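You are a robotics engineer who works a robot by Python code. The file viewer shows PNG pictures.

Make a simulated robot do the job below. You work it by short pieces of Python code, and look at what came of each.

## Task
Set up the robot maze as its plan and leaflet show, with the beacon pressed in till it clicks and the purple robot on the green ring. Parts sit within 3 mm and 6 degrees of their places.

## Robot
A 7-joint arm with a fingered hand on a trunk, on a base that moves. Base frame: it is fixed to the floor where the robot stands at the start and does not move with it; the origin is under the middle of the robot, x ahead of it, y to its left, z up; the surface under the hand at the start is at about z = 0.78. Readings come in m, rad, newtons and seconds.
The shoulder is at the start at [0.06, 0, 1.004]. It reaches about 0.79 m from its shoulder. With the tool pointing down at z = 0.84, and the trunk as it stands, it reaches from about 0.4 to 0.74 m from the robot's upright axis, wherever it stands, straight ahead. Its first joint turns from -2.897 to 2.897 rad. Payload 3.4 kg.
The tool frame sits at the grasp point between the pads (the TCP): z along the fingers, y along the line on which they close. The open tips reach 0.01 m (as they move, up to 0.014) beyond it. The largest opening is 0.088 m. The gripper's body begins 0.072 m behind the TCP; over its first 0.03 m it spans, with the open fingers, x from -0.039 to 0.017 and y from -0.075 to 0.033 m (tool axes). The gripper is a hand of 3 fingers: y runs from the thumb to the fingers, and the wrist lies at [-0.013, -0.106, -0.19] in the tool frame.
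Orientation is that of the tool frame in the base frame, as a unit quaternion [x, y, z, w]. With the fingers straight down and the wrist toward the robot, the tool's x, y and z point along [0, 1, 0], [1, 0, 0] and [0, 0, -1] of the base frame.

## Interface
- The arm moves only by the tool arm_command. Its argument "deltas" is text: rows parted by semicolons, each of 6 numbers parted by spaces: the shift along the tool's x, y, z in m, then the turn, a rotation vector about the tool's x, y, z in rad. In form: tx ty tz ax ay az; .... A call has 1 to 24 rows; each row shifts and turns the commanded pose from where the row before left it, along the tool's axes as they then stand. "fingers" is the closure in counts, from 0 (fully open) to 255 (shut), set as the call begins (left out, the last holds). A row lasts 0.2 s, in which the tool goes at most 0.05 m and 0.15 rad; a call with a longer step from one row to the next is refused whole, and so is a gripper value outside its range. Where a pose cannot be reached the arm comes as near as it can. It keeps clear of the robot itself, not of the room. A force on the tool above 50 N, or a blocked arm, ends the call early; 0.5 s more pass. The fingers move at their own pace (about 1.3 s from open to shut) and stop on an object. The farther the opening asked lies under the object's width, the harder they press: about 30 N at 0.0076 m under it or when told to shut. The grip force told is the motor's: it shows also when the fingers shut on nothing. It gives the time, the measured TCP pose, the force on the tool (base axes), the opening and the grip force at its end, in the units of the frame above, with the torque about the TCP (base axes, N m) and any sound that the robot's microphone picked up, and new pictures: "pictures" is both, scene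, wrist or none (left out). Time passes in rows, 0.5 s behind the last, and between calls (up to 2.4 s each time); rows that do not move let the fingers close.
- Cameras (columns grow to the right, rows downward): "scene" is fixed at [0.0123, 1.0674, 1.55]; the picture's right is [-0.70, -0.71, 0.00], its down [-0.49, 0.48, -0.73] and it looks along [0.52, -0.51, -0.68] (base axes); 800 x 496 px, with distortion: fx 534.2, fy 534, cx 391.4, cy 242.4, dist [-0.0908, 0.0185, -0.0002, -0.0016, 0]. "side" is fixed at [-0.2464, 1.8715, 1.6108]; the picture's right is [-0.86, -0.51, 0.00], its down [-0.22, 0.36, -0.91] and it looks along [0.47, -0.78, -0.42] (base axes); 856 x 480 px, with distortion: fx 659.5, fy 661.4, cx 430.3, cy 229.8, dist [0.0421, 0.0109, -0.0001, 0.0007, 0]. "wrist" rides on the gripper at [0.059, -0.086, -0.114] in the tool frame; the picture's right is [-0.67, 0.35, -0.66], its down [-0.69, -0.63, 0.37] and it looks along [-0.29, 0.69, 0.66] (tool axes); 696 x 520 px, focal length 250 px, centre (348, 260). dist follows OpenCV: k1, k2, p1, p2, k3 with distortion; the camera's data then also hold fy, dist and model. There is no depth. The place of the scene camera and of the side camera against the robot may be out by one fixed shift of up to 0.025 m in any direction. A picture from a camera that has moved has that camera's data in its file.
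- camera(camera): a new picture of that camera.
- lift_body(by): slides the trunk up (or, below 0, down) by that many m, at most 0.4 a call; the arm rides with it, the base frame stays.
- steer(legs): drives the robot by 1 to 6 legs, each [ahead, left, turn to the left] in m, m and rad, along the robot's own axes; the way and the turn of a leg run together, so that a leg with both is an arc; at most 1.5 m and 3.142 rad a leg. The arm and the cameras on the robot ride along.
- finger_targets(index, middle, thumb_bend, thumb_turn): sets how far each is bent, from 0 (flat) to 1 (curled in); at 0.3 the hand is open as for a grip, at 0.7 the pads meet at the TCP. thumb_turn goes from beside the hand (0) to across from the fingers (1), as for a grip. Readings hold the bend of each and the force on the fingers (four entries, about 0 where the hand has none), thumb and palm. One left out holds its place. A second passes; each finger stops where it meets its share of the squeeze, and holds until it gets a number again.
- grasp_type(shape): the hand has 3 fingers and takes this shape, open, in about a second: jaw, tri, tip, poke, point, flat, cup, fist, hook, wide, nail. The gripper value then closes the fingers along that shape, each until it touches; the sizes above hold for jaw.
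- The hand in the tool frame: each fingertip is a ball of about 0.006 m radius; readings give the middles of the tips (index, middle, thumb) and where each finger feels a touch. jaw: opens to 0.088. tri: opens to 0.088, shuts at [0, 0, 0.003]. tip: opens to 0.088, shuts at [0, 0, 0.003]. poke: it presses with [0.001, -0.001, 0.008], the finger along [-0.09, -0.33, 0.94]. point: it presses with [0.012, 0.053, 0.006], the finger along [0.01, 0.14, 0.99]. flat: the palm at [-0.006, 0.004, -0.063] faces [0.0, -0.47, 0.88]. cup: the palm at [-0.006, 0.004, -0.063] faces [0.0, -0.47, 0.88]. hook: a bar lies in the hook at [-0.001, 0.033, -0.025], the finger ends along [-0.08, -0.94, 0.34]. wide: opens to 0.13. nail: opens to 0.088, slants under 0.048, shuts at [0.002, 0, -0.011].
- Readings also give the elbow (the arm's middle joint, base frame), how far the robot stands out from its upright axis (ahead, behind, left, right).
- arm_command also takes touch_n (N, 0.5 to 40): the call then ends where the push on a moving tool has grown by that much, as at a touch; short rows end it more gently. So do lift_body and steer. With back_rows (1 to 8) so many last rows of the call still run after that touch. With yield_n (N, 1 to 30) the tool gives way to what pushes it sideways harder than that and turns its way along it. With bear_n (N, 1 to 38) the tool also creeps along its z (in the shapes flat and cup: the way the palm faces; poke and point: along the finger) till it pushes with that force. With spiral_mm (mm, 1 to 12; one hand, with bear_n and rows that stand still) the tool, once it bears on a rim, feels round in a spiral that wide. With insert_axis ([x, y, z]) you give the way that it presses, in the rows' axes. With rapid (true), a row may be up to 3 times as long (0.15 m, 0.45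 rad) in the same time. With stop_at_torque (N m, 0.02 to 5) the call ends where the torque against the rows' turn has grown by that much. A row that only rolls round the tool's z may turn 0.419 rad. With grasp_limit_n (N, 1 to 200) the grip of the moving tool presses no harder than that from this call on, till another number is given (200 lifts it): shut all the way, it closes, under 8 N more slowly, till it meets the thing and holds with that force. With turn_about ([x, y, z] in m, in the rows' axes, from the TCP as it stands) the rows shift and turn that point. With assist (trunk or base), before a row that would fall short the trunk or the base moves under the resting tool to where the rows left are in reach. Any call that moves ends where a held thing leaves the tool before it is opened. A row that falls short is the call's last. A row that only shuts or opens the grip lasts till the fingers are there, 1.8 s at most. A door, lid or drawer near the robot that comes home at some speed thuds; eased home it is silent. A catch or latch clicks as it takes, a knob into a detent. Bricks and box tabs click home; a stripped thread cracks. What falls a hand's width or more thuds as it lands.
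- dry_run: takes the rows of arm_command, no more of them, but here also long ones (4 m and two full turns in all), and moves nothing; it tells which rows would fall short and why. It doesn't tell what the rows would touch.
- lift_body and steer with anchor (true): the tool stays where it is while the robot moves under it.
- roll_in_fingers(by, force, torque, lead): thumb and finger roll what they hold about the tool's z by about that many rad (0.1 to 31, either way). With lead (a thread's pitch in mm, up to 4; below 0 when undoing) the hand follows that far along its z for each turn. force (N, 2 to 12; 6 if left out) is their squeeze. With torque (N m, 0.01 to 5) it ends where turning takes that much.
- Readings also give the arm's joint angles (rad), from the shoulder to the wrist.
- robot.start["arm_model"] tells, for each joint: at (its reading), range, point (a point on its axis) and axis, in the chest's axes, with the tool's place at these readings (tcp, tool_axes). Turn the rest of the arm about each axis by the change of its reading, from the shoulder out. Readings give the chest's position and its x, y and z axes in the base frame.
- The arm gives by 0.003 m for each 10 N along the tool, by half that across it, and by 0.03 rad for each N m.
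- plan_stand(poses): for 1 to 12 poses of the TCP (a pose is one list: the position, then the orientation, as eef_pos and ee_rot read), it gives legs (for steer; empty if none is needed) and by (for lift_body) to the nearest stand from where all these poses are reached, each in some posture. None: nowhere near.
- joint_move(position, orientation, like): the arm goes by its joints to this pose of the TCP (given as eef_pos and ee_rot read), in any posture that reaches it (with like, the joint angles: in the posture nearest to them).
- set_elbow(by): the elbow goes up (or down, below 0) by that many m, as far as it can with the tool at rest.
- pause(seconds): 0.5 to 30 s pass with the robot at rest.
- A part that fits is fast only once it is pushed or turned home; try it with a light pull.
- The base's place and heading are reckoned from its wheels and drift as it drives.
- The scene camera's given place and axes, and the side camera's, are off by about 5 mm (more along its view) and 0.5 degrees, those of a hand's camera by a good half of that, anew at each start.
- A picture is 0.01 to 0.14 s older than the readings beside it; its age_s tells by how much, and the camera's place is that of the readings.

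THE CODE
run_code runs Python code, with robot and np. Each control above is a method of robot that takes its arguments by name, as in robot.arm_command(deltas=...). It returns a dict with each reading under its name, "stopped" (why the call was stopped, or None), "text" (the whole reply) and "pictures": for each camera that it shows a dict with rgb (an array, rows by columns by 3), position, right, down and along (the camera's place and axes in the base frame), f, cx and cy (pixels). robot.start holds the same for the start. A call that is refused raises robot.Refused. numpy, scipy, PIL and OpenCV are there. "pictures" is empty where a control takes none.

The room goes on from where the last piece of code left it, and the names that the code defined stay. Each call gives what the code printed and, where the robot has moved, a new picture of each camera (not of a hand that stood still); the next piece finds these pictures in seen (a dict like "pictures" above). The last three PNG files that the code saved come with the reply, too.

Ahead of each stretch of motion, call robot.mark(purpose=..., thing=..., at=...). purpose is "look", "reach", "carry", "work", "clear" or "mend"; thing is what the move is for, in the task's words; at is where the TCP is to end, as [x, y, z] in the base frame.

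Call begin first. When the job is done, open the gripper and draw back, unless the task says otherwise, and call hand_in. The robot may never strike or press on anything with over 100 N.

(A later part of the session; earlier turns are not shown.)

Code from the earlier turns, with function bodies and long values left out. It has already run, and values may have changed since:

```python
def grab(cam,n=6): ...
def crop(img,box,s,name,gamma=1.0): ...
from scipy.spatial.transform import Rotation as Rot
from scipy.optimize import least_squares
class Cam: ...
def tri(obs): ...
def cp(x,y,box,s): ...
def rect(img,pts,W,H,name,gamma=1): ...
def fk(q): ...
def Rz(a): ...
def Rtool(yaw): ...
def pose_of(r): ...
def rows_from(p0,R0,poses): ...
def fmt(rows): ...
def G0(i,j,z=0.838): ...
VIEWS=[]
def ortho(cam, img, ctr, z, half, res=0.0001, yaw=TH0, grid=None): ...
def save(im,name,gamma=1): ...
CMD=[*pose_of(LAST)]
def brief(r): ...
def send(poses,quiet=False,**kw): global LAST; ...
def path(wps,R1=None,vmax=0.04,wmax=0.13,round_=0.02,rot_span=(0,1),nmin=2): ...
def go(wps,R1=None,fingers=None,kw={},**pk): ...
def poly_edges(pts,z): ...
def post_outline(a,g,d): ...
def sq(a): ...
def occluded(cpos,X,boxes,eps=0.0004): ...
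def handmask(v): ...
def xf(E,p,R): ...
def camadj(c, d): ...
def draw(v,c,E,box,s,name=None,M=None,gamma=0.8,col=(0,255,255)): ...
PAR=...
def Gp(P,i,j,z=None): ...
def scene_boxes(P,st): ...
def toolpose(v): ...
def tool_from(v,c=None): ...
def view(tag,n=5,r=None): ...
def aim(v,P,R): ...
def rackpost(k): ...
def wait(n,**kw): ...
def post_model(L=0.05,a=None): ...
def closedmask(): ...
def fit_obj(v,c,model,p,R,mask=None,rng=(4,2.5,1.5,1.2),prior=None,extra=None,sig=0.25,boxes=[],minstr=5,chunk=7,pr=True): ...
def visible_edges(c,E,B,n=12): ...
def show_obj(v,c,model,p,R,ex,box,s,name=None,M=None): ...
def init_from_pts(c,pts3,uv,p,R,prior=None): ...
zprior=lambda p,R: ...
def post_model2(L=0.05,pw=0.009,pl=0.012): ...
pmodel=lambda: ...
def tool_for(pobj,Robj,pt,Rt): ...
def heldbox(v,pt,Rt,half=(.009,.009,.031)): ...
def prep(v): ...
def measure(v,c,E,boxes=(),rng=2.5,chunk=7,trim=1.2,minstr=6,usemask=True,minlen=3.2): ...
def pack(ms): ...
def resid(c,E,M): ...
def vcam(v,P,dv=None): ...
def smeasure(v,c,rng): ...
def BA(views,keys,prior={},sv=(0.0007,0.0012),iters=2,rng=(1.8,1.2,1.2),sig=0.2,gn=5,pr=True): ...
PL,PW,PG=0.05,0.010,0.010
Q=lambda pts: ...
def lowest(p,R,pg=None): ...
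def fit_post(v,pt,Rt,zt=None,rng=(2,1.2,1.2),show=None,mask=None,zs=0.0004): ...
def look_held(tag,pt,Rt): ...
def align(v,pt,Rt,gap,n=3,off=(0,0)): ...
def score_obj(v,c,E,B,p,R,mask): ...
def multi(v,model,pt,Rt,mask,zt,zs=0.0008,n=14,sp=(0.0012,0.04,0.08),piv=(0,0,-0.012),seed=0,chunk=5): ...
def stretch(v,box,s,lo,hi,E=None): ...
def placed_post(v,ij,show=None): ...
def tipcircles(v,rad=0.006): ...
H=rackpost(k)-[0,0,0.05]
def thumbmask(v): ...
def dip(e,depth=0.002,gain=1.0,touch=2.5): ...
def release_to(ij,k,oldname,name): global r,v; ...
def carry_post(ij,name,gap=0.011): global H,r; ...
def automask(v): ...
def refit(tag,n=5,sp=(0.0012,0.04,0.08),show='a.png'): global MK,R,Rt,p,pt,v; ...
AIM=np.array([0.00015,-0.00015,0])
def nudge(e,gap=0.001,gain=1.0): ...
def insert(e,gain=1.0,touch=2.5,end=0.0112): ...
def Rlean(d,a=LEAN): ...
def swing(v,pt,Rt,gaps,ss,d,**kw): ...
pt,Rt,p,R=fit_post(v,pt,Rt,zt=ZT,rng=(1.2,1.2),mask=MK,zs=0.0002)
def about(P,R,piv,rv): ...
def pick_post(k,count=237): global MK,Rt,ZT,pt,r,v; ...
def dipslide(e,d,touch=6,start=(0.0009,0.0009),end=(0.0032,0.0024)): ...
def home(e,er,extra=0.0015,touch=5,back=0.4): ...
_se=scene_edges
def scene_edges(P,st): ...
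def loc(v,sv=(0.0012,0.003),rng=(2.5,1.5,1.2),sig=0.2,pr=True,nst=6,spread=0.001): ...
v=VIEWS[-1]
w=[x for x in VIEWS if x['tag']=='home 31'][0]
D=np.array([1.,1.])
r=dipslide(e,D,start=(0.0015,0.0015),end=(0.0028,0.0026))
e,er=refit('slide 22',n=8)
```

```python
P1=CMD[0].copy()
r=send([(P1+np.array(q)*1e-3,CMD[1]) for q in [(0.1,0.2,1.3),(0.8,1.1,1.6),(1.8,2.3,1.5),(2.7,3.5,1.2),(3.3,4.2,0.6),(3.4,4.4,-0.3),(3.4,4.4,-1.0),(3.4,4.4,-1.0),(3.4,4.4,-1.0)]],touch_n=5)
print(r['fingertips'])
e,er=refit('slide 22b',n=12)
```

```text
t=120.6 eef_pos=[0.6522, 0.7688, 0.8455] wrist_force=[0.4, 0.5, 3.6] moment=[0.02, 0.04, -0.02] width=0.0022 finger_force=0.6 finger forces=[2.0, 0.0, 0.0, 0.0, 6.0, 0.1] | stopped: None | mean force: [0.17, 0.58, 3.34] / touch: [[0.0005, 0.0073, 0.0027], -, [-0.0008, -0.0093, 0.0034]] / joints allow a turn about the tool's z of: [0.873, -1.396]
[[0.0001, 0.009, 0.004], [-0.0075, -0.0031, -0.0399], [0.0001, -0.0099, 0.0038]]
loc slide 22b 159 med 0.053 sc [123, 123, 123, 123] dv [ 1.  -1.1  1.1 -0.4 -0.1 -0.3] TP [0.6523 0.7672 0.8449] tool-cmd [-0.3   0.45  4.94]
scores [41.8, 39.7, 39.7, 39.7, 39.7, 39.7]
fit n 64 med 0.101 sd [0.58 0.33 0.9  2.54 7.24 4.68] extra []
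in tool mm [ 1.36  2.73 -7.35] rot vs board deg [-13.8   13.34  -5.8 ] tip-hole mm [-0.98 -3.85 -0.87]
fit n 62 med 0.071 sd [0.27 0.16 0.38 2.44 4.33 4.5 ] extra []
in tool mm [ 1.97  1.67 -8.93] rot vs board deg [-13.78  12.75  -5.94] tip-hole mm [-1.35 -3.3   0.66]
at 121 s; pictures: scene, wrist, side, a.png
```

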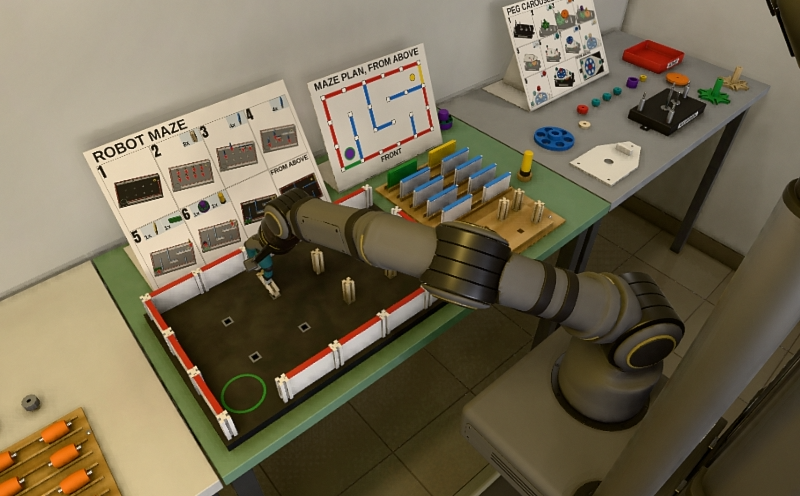

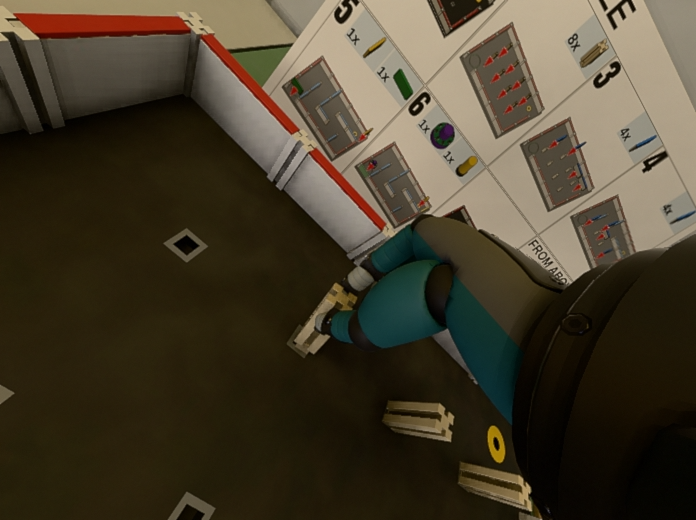

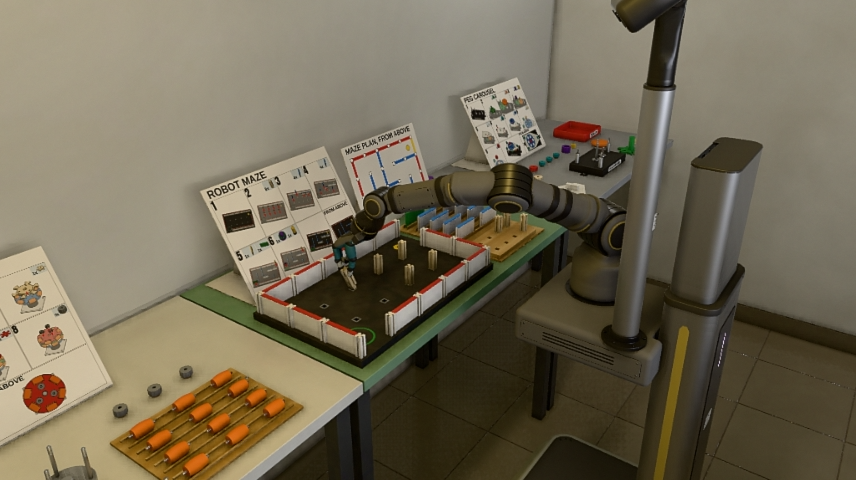

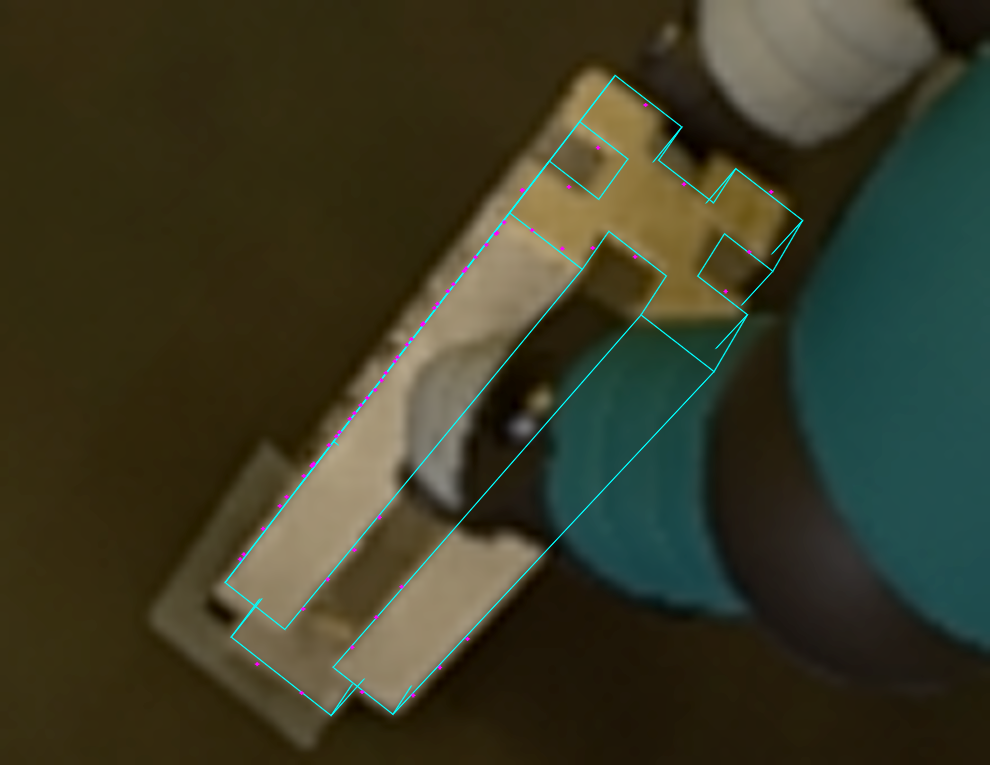

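```python
P1=CMD[0].copy()
r=send([(P1+np.array(q)*1e-3,CMD[1]) for q in [(-1.5,-1.5,1.0),(-4,-4,1.8),(-6.5,-6.5,2.4)]],touch_n=5)
P1=CMD[0].copy()
r=send([(P1+np.array(q)*1e-3,CMD[1]) for q in [(0,0,0.5),(0,0,2.0),(0,0,3.5),(0,0,3.5),(0,0,3.5)]],fingers=248)
print(r['fingertips'])
Rt=v['TR'].T@Rlean(D,np.radians(7)); pt=np.array([0.001,0.0005,-0.009])
e,er=refit('lean 22b',n=24,sp=(0.0015,0.06,0.12))
```

```text
t=121.9 eef_pos=[0.6454, 0.762, 0.8465] wrist_force=[-0.1, -0.1, 0.6] moment=[0.02, 0.01, 0.0] width=0.0053 finger_force=0.3 finger forces=[1.9, 0.0, 0.0, 0.1, 4.8, 0.1] | stopped: None | touch: [[0.0002, 0.0062, 0.0013], -, [0.0005, -0.009, 0.002]] / joints allow a turn about the tool's z of: [0.873, -1.571]
t=123.6 eef_pos=[0.6458, 0.7609, 0.8492] wrist_force=[0.2, 0.5, -0.5] moment=[0.0, -0.01, -0.02] width=0.002 finger_force=3.4 finger forces=[3.9, 0.0, 0.0, 0.0, 5.8, 0.0] | stopped: None | mean force: [-0.27, -0.16, -0.1] / touch: [[0.0019, 0.0052, 0.0034], -, [0.0, -0.0071, 0.002]] / joints allow a turn about the tool's z of: [0.873, -1.571]
[[0.0009, 0.0079, 0.0035], [-0.0072, -0.0033, -0.0409], [-0.0002, -0.0071, 0.0015]]
loc lean 22b 181 med 0.046 sc [144, 144, 144, 144] dv [ 0.5  0.2  0.1  0.3  1.5 -1.2] TP [0.6459 0.761  0.849 ] tool-cmd [-0.27  0.76  3.07]
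scores [41.9, 41.7, 25.5, 18.3, 17.4, 16.3]
fit n 65 med 0.109 sd [0.43 0.26 0.58 3.1  4.84 5.81] extra []
in tool mm [ 0.2   1.31 -8.96] rot vs board deg [-2.37  6.67  2.33] tip-hole mm [-1.35 -0.4   1.9 ]
fit n 64 med 0.107 sd [0.26 0.17 0.35 2.73 3.66 5.81] extra []
in tool mm [ 0.23  1.26 -9.01] rot vs board deg [-2.4   6.65  2.25] tip-hole mm [-1.38 -0.4   1.95]
at 124 s; pictures: scene, wrist, side, a.png
```

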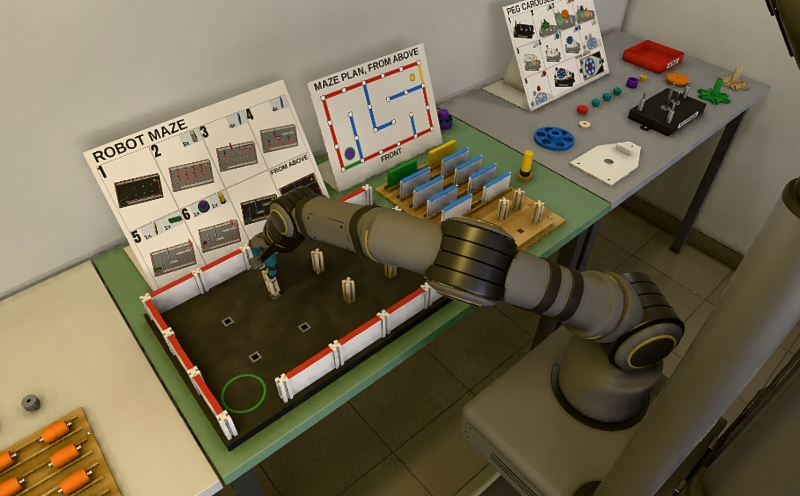

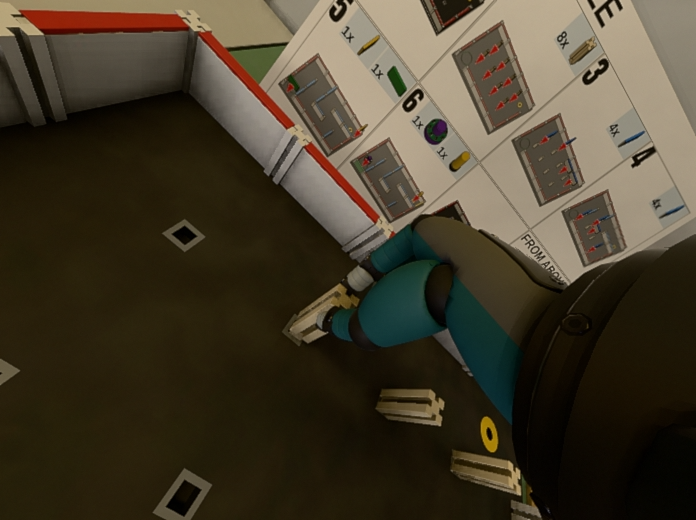

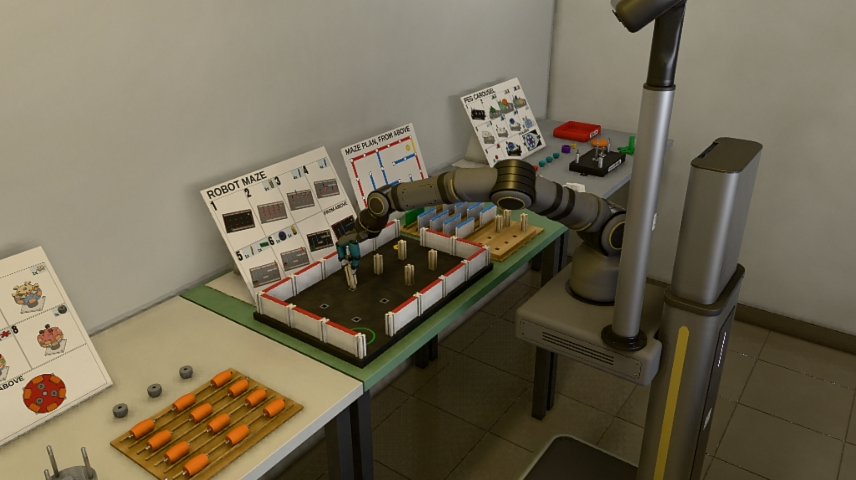

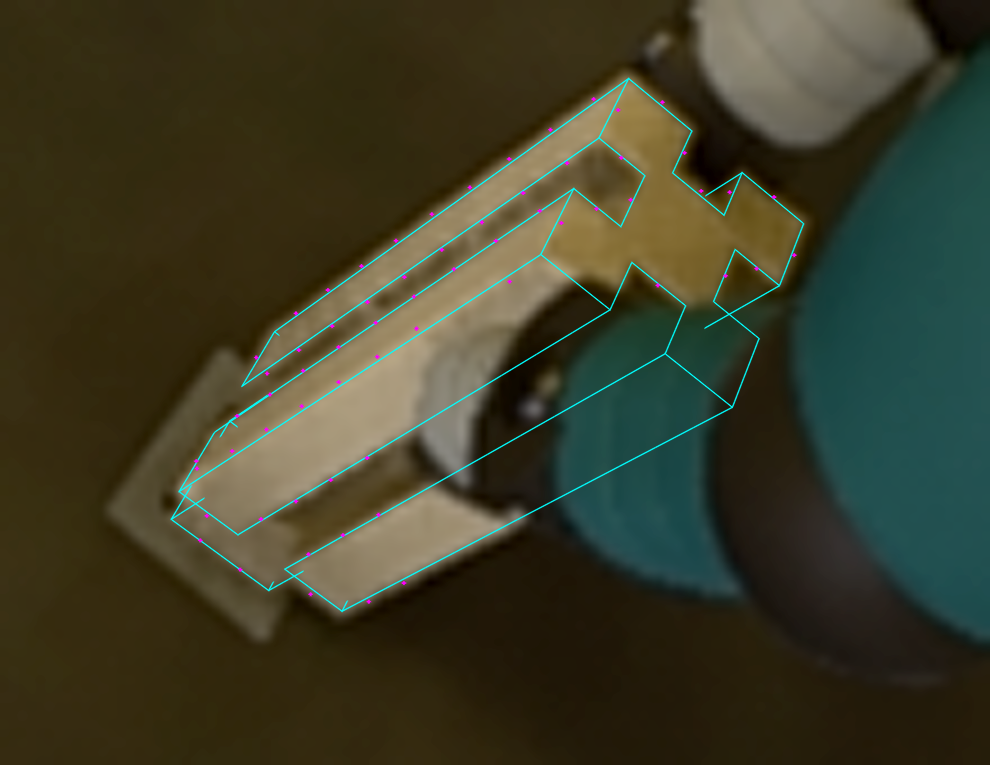

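```python
def step(tgt,yawfix=1.0,rows=2,**kw):
    """move the tip to tgt (mm, from the hole), turning out the yaw about the tip"""
    P1,R1=CMD[0].copy(),CMD[1].copy(); piv=P1+(p+R@[0,0,-PL-PG]-v['TP']); d=np.array(tgt)*1e-3+AIM-e; ps=[]
    for s in np.linspace(0,1,rows+1)[1:]:
        P_,R_=about(P1,R1,piv,[0,0,-er[2]*yawfix*s]); ps.append((P_+d*[min(1,1.3*s),min(1,1.3*s),s],R_))
    return send(ps+[ps[-1]]*2,**kw)
r=step((-0.3,-0.1,0.0))
e,er=refit('edge 22',n=4)
```

```text
t=125.1 eef_pos=[0.6469, 0.7618, 0.8483] wrist_force=[-0.4, 0.2, -0.2] moment=[0.02, 0.04, 0.02] width=0.0036 finger_force=2.8 finger forces=[2.9, 0.1, 0.0, 0.0, 6.0, 0.1] | stopped: None | mean force: [-0.25, -0.01, -0.12] / touch: [[0.0011, 0.0048, 0.0028], -, [-0.0005, -0.0084, 0.0019]] / joints allow a turn about the tool's z of: [0.873, -1.571]
loc edge 22 165 med 0.066 sc [125, 125, 125, 95] dv [-0.1 -1.2 -0.4 -0.7  0.8 -0.1] TP [0.6471 0.7614 0.8479] tool-cmd [-0.35  1.25  3.94]
scores [39.8, 39.8, 39.7, 15.0]
fit n 65 med 0.123 sd [0.41 0.28 0.58 3.29 4.85 5.74] extra []
in tool mm [ 0.25  0.81 -9.4 ] rot vs board deg [-1.56  6.54 -0.81] tip-hole mm [-0.5   1.07  1.24]
fit n 65 med 0.123 sd [0.25 0.18 0.35 2.86 3.78 5.72] extra []
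in tool mm [ 0.13  1.03 -9.14] rot vs board deg [-1.51  6.65 -0.76] tip-hole mm [-0.42  0.99  0.98]
at 125 s; pictures: scene, wrist, side, a.png
```

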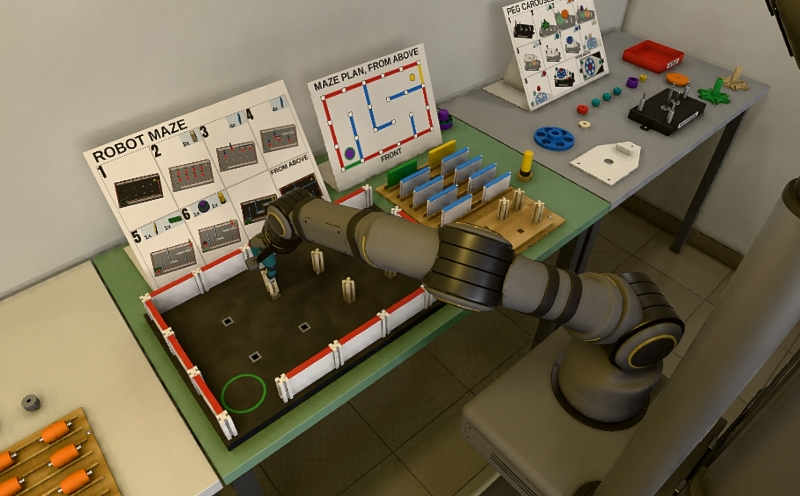

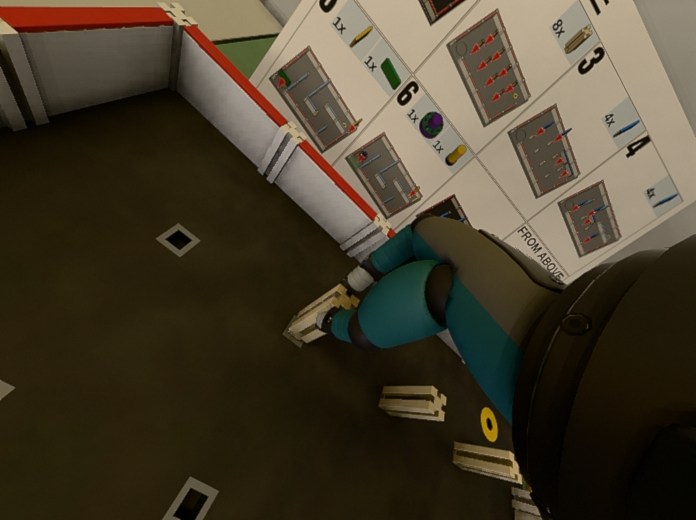

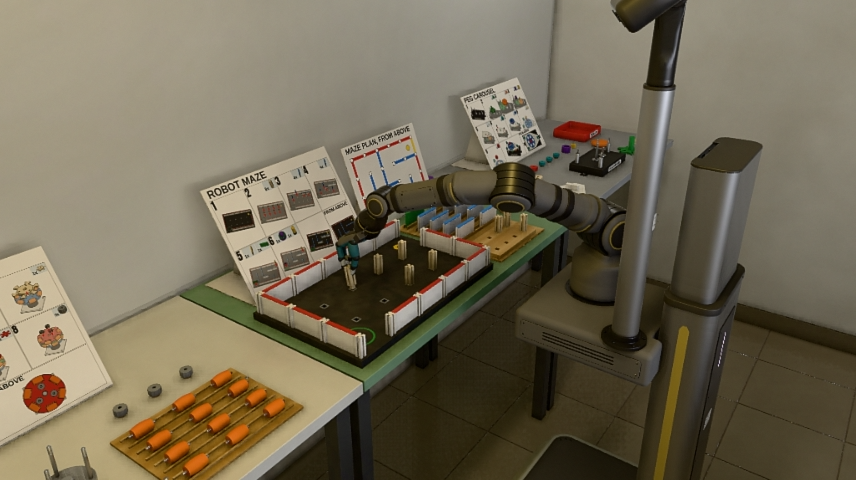

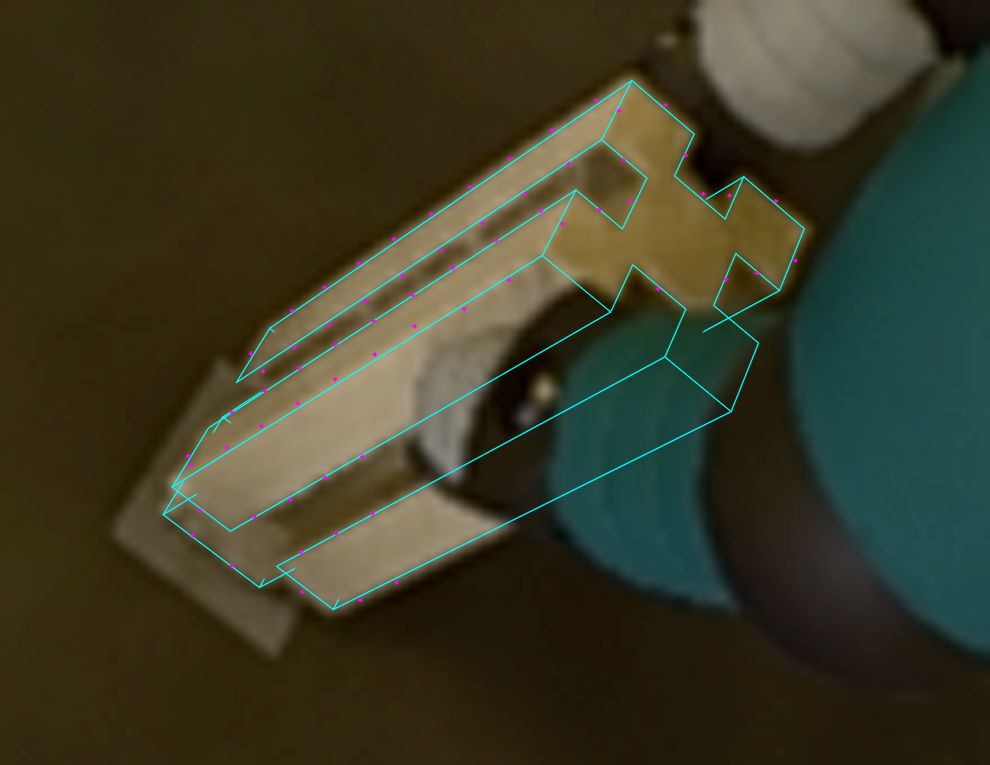

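```python
r=step((-0.45,-0.5,0.7),yawfix=0)
e,er=refit('edge 22b',n=4)
```

```text
t=126.6 eef_pos=[0.6481, 0.7602, 0.8472] wrist_force=[-1.0, 0.3, 0.3] moment=[0.01, 0.0, -0.02] width=0.0023 finger_force=0.4 finger forces=[3.3, 0.1, 0.0, 0.0, 5.9, 0.0] | stopped: None | mean force: [0.12, 0.03, -0.23] / touch: [[0.0012, 0.0051, 0.0035], -, [-0.0001, -0.0084, 0.0018]] / joints allow a turn about the tool's z of: [0.873, -1.571]
loc edge 22b 143 med 0.066 sc [107, 107, 107, 107] dv [-0.  -0.5  1.8  1.2 -0.4 -1.3] TP [0.6479 0.7597 0.8476] tool-cmd [0.37 1.21 3.89]
scores [42.3, 42.3, 42.3, 12.1]
fit n 65 med 0.117 sd [0.48 0.32 0.64 3.53 5.67 5.84] extra []
in tool mm [-0.45  0.81 -8.89] rot vs board deg [-0.54  5.77  0.25] tip-hole mm [ 1.05 -0.28  0.26]
fit n 65 med 0.109 sd [0.28 0.19 0.36 2.8  3.99 5.73] extra []
in tool mm [-0.39  0.71 -8.99] rot vs board deg [-0.57  5.71  0.23] tip-hole mm [ 1.02 -0.25  0.36]
at 127 s; pictures: scene, wrist, side, a.png
```

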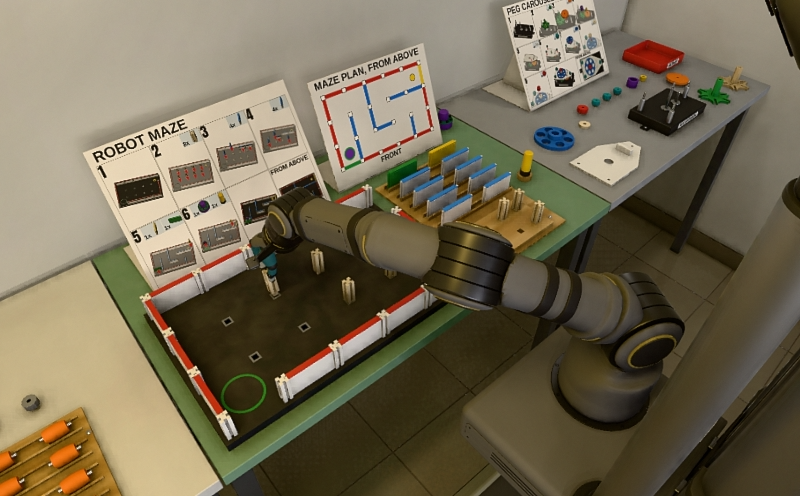

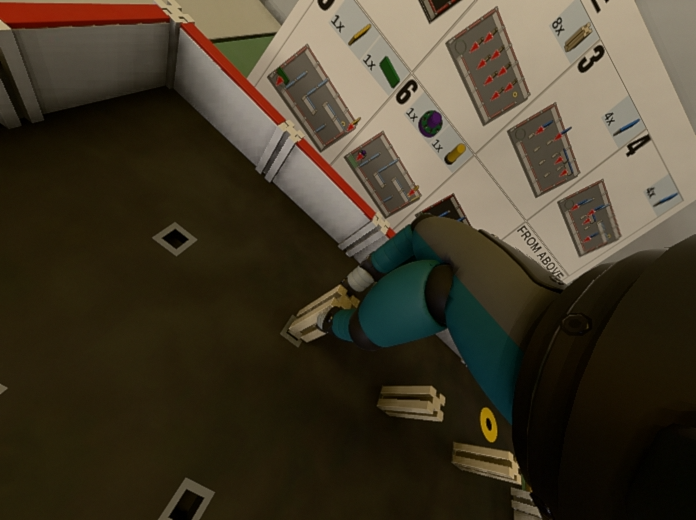

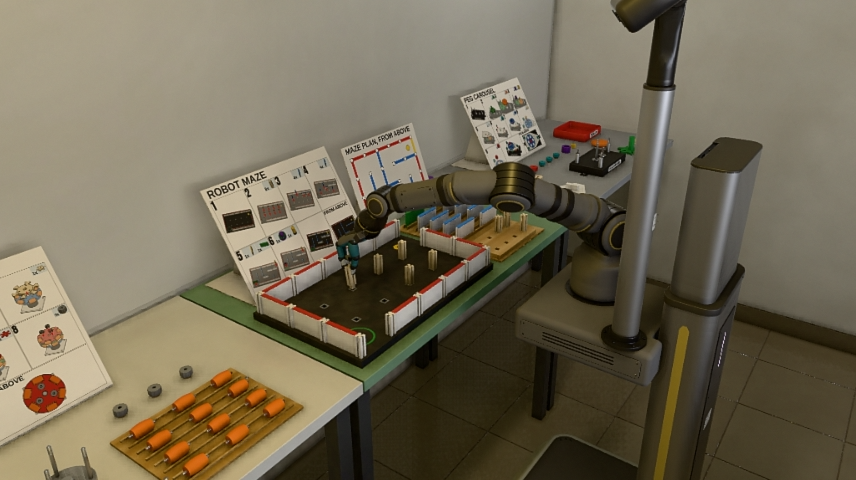

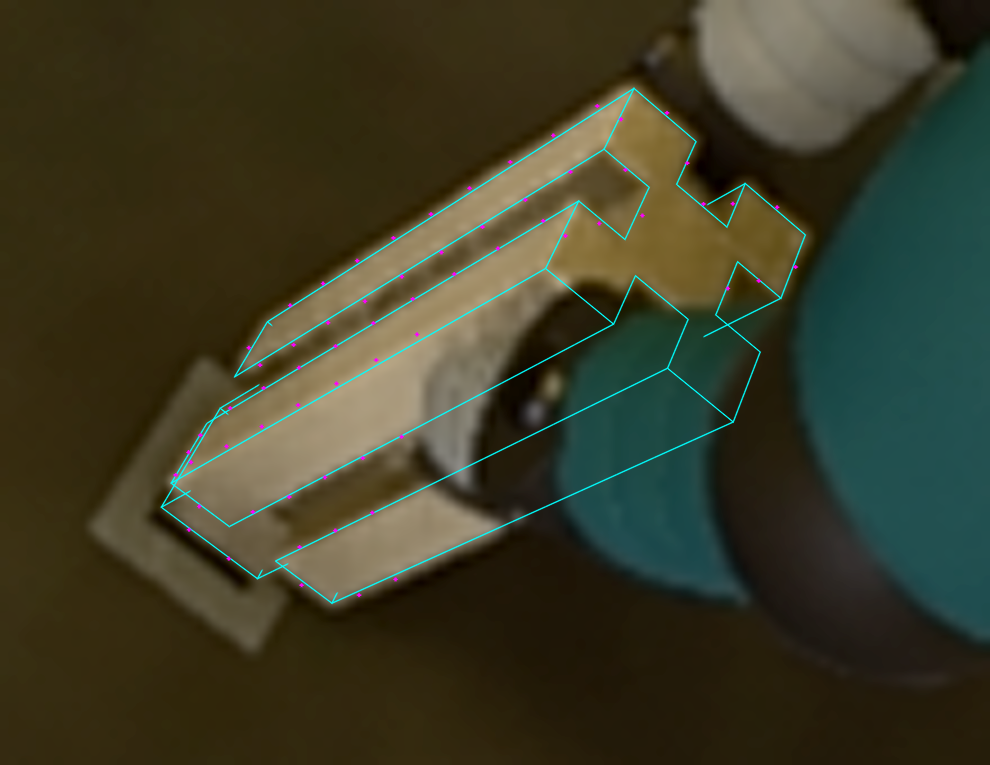

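```python
r=step((-0.8,-0.2,0.7),yawfix=0)
e,er=refit('edge 22c',n=4)
```

```text
t=127.6 eef_pos=[0.6461, 0.7587, 0.8472] wrist_force=[-0.5, -0.7, 0.5] moment=[0.02, 0.01, -0.02] width=0.002 finger_force=1.1 finger forces=[2.7, 0.0, 0.0, 0.1, 5.6, 0.0] | stopped: None | mean force: [0.12, -0.01, 0.09] / touch: [[0.0002, 0.0065, 0.0022], -, [-0.0003, -0.0078, 0.0022]] / joints allow a turn about the tool's z of: [0.873, -1.571]
loc edge 22c 148 med 0.057 sc [112, 112, 112, 112] dv [ 0.7 -0.5  0.6  1.3  0.4 -1.2] TP [0.6456 0.7587 0.8479] tool-cmd [-0.27  0.28  3.92]
scores [38.6, 38.6, 35.9, 12.0]
fit n 67 med 0.101 sd [0.47 0.31 0.63 3.34 5.58 5.79] extra []
in tool mm [-0.49  0.86 -8.87] rot vs board deg [-0.35  6.51  0.29] tip-hole mm [-1.99 -1.14  0.68]
fit n 64 med 0.111 sd [0.29 0.19 0.38 2.82 4.23 6.09] extra []
in tool mm [-0.4   0.74 -8.99] rot vs board deg [-0.43  6.46  0.09] tip-hole mm [-2.05 -1.11  0.81]
at 128 s; pictures: scene, wrist, side, a.png
```

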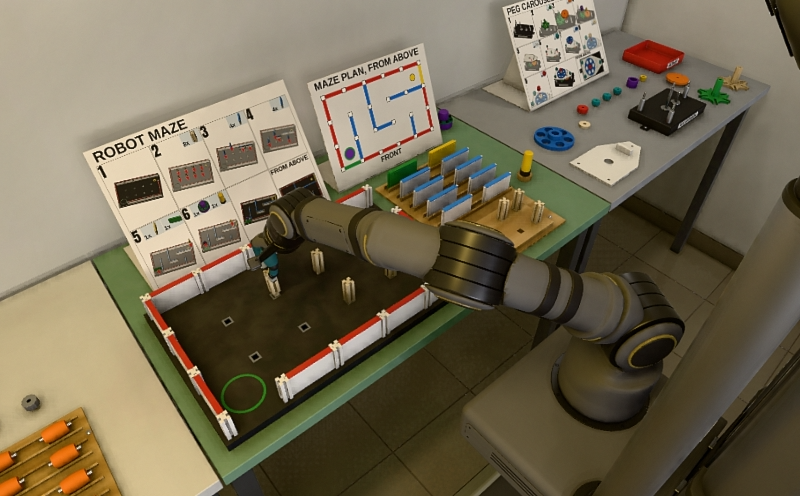

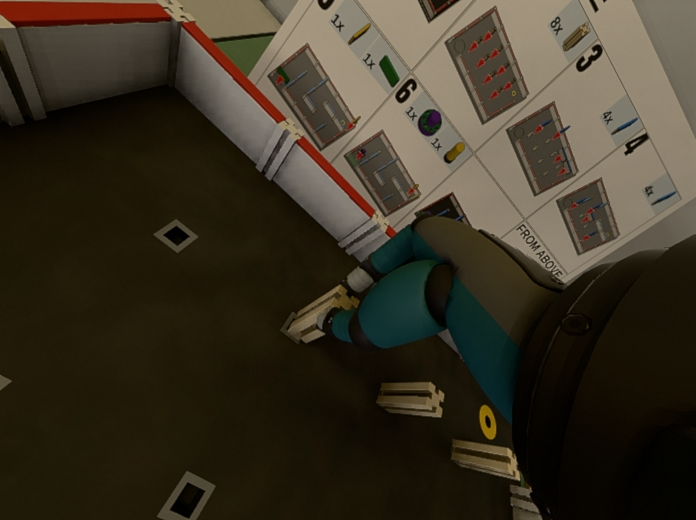

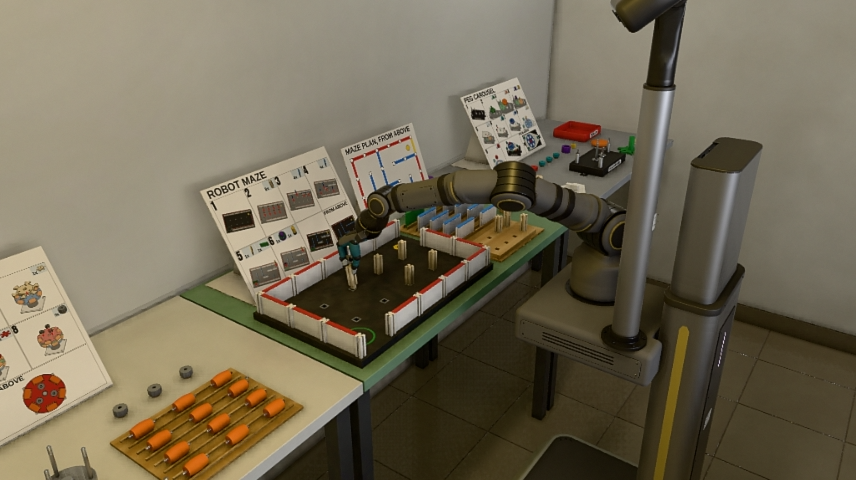

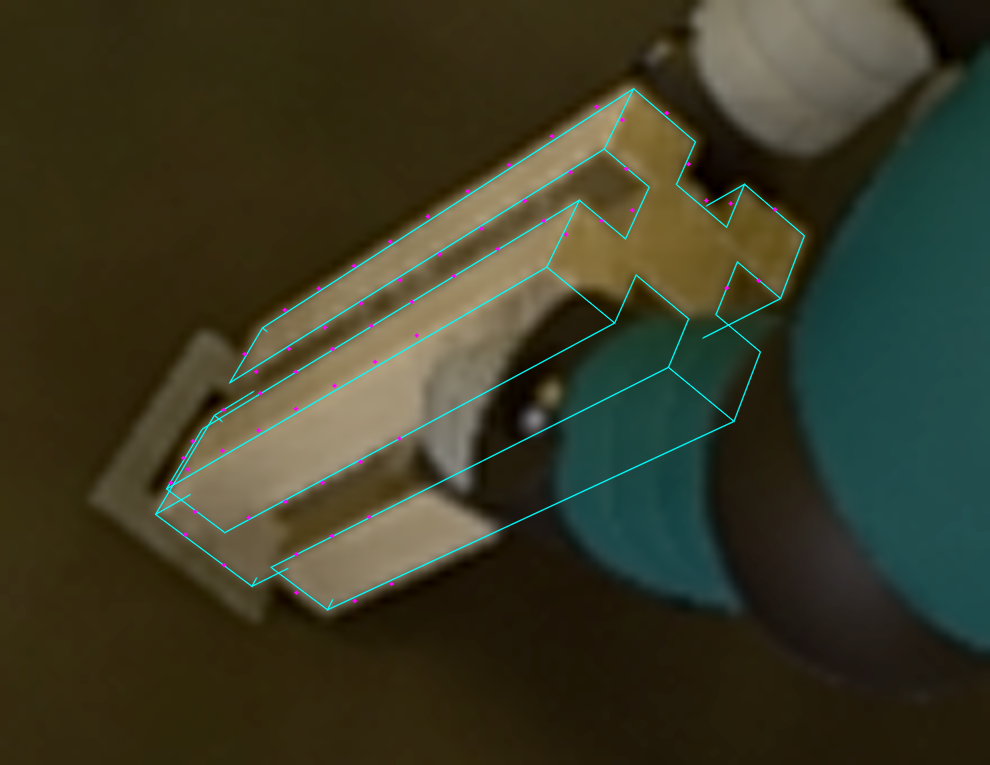

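```python
LEAN=np.radians(9)
def Rlean(d,a=None):
    Rb=Rz(PAR['bth']); return Rot.from_rotvec(np.cross([0,0,1],Rb@np.r_[d,0])*(a or LEAN)).as_matrix()@Rb
def swing(v,pt,Rt,gaps,ss,d,off=0.002,**kw):
    p,R=v['TP']+v['TR']@pt,v['TR']@Rt; ps=[]
    rv=Rot.from_matrix(Rlean(d)@R.T).as_rotvec(); tip=p+R@[0,0,-PL-PG]; T=H+AIM-Rz(PAR['bth'])@np.r_[d,0]*off
    for s,dz in zip(ss,gaps):
        Ro=Rot.from_rotvec(rv*s).as_matrix()@R; tp=tip+(T-tip)*s; tp[2]=H[2]+dz
        ps.append(aim(v,*tool_for(tp+Ro@[0,0,PL+PG],Ro,pt,Rt)))
    return send(ps,**kw)
r=swing(v,pt,Rt,[.002,.003,.0032,.003,.0025],[.1,.45,.8,1,1],D); print(r['joint angles'])
e,er=refit('lean 22c',n=6)
```

```text
t=129.0 eef_pos=[0.6478, 0.7645, 0.8487] wrist_force=[1.0, 0.3, 0.2] moment=[-0.01, 0.04, 0.01] width=0.0022 finger_force=0.7 finger forces=[2.6, 0.0, 0.0, 0.0, 5.5, 0.1] | stopped: None | touch: [[0.0002, 0.0062, 0.0029], -, [0.0002, -0.0082, 0.0012]] / joints allow a turn about the tool's z of: [0.698, -1.396]
[-1.07, 1.121, -1.014, 1.117, 0.693, 0.812, 0.243]
loc lean 22c 128 med 0.029 sc [119, 119, 119, 119] dv [ 0.4  0.2 -0.3 -0.9 -0.8 -0.3] TP [0.6483 0.7647 0.8479] tool-cmd [-0.43  0.29  3.26]
scores [42.2, 42.2, 42.2, 36.7, 36.7, 14.0]
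fit n 64 med 0.113 sd [0.48 0.43 0.69 3.73 6.12 5.6 ] extra []
in tool mm [-0.43  0.71 -9.06] rot vs board deg [-8.3   9.71  0.11] tip-hole mm [-2.19 -2.06  1.92]
fit n 64 med 0.113 sd [0.26 0.23 0.36 2.96 4.03 5.56] extra []
in tool mm [-0.44  0.73 -9.04] rot vs board deg [-8.29  9.72  0.11] tip-hole mm [-2.18 -2.06  1.9 ]
at 129 s; pictures: scene, wrist, side, a.png
```

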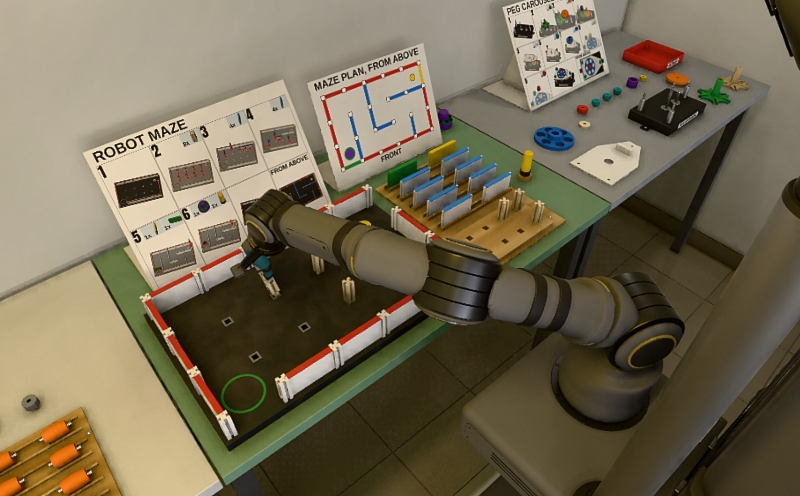

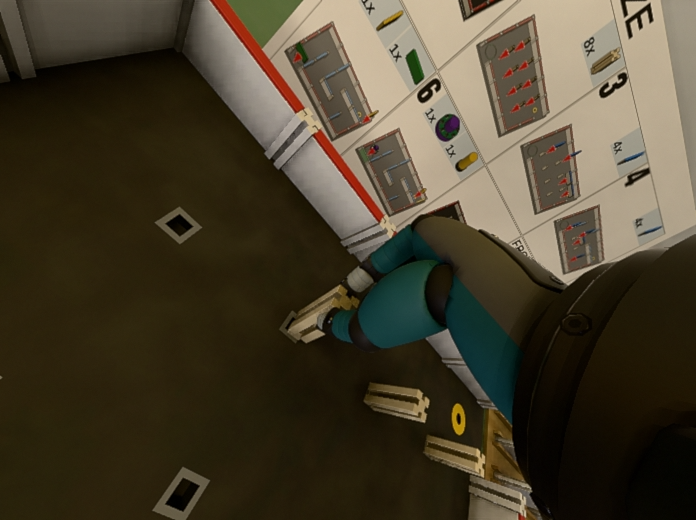

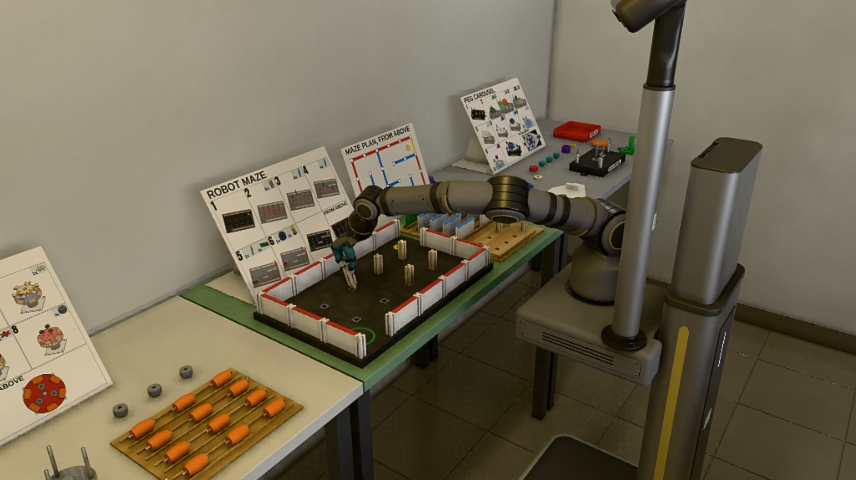

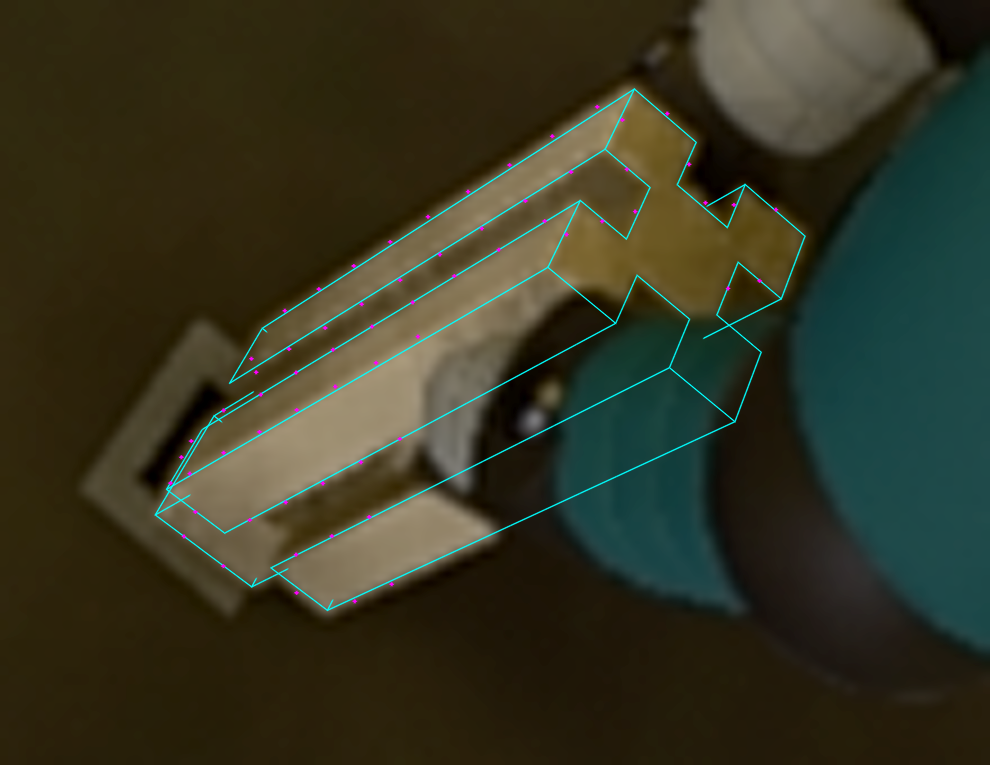

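```python
import inspect
robot.mark(purpose='carry',thing='fifth post',at=[H[0],H[1],0.837])
def lightslide(e,d,touch=4,over=1.4):
    Rb=Rz(PAR['bth']); B=CMD[0]-e+AIM; R1=CMD[1].copy(); dd=Rb@np.r_[d,0]*1e-3
    s0=(e-AIM)*[1,1,0]
    pts=[s0*0.85+[0,0,0.0009], s0*0.4+[0,0,0.0006], dd*0.3+[0,0,0.0004], dd*over*0.8+[0,0,0.0002], dd*over+[0,0,-0.0006], dd*over+[0,0,-0.0018], dd*over*0.9+[0,0,-0.003], dd*over*0.9+[0,0,-0.003], dd*over*0.9+[0,0,-0.003], dd*over*0.9+[0,0,-0.003]]
    return send([(B+q,R1) for q in pts],touch_n=touch)
r=lightslide(e,D)
e,er=refit('slide 22'); print(e*1e3,np.degrees(er))
```

```text
t=131.1 eef_pos=[0.6519, 0.7696, 0.8449] wrist_force=[0.0, 0.5, 2.6] moment=[-0.01, 0.04, -0.02] width=0.0023 finger_force=0.2 finger forces=[1.8, 0.0, 0.1, 0.0, 6.6, 0.0] | stopped: None | mean force: [-0.14, 0.16, 2.61] / touch: [[0.001, 0.0075, 0.003], -, [-0.0011, -0.0076, 0.0018]] / joints allow a turn about the tool's z of: [0.524, -1.396]
loc slide 22 119 med 0.035 sc [110, 109, 81, 80] dv [ 0.3 -2.4  0.8  1.2 -1.6 -2. ] TP [0.6525 0.769  0.845 ] tool-cmd [0.04 1.45 5.25]
scores [41.4, 41.4, 40.9, 28.5, 20.1]
fit n 66 med 0.118 sd [0.4  0.37 0.59 3.41 5.32 5.61] extra []
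in tool mm [ 0.13  1.46 -9.36] rot vs board deg [-11.14  11.26   2.05] tip-hole mm [ 1.44 -0.41 -0.01]
fit n 66 med 0.114 sd [0.24 0.22 0.34 2.97 3.97 5.65] extra []
in tool mm [ 0.01  1.66 -9.12] rot vs board deg [-11.08  11.38   2.07] tip-hole mm [ 1.49 -0.51 -0.25]
[ 1.4936 -0.5127 -0.2462] [-11.0836  11.3771   2.0661]
at 131 s; pictures: scene, wrist, side, a.png
```

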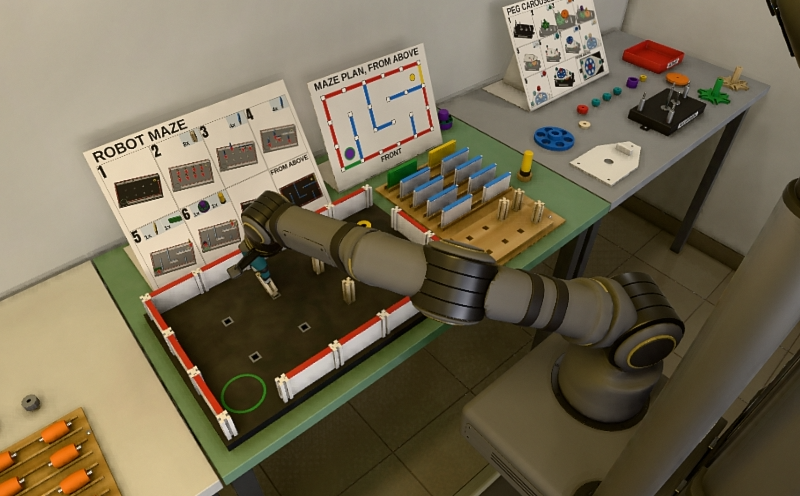

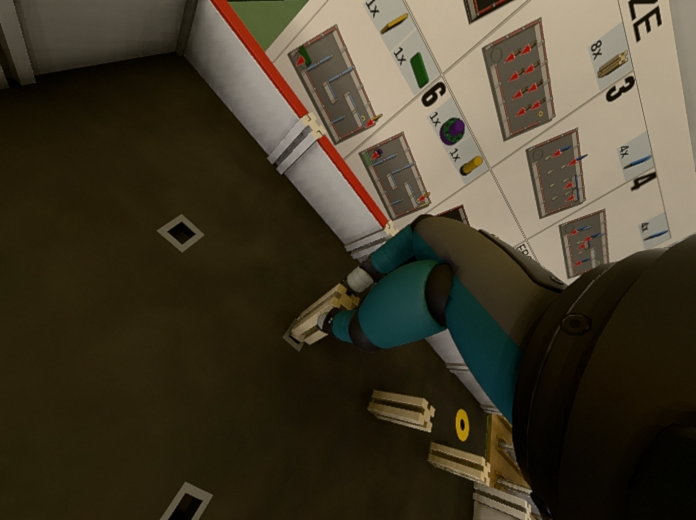

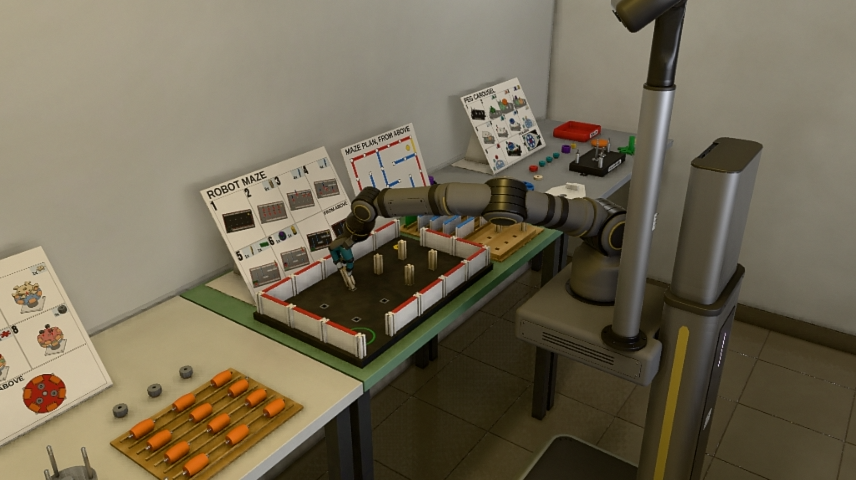

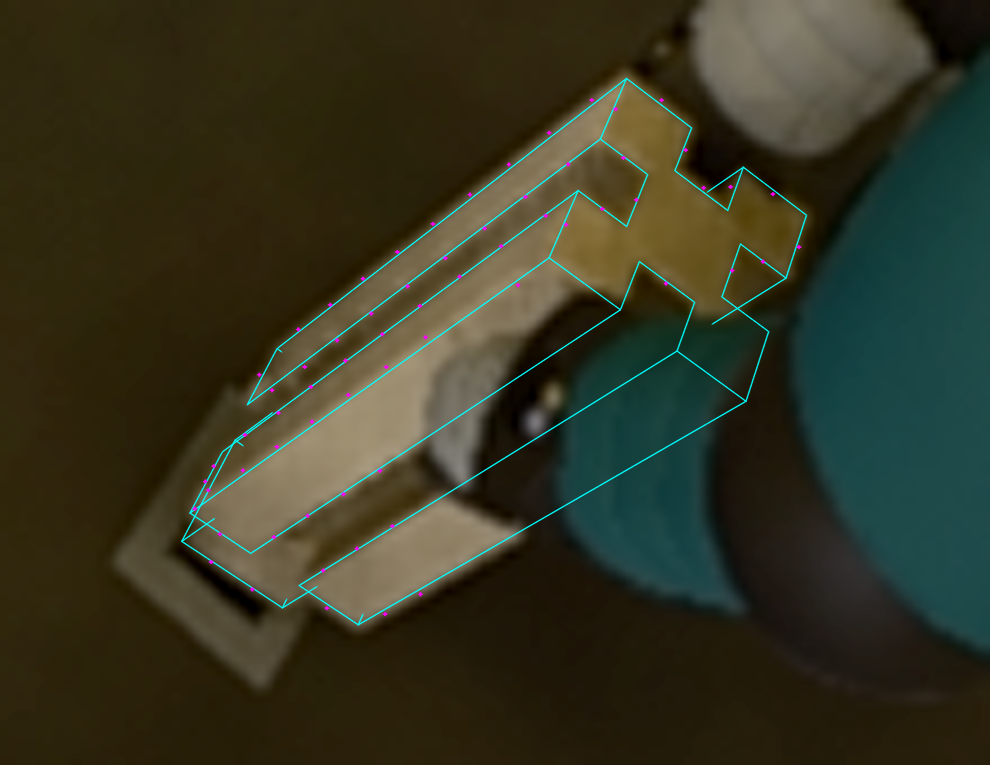

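```python
P1,R1=CMD[0].copy(),CMD[1].copy()
r=send([(P1+np.array(q)*1e-3,R1) for q in ([0,0,1.5],[0,0,2.6],[-0.2,0.7,2.7],[-0.2,1.3,2.7],[-0.2,1.3,2.7],[-0.2,1.3,2.7],[-0.2,1.3,2.7])])
e,er=refit('unload 22'); print(e*1e3,np.degrees(er))
```

```text
t=132.6 eef_pos=[0.6524, 0.7708, 0.8464] wrist_force=[0.3, -0.3, -0.1] moment=[0.0, 0.0, 0.01] width=0.0023 finger_force=0.4 finger forces=[1.2, 0.0, 0.1, 0.0, 5.6, 0.1] | stopped: None | mean force: [-0.19, -0.02, 0.01] / touch: [[0.0017, 0.007, 0.0031], -, [-0.0002, -0.0071, 0.0017]] / joints allow a turn about the tool's z of: [0.524, -1.222]
loc unload 22 119 med 0.027 sc [109, 109, 109, 109] dv [-1.6 -0.3  0.7  1.3 -1.6 -1.6] TP [0.6522 0.7706 0.8463] tool-cmd [-0.08  1.82  3.89]
scores [37.7, 37.7, 37.7, 32.9, 12.3]
fit n 66 med 0.138 sd [0.41 0.38 0.61 3.43 5.17 5.79] extra []
in tool mm [ 0.12  0.99 -9.24] rot vs board deg [-10.33   9.61   2.49] tip-hole mm [2.35 2.08 0.78]
fit n 65 med 0.148 sd [0.24 0.22 0.34 3.04 3.8  5.85] extra []
in tool mm [ 0.06  1.12 -9.08] rot vs board deg [-10.32   9.67   2.43] tip-hole mm [2.39 2.   0.63]
[2.3909 2.0046 0.6329] [-10.3244   9.6653   2.426 ]
at 133 s; pictures: scene, wrist, side, a.png
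```

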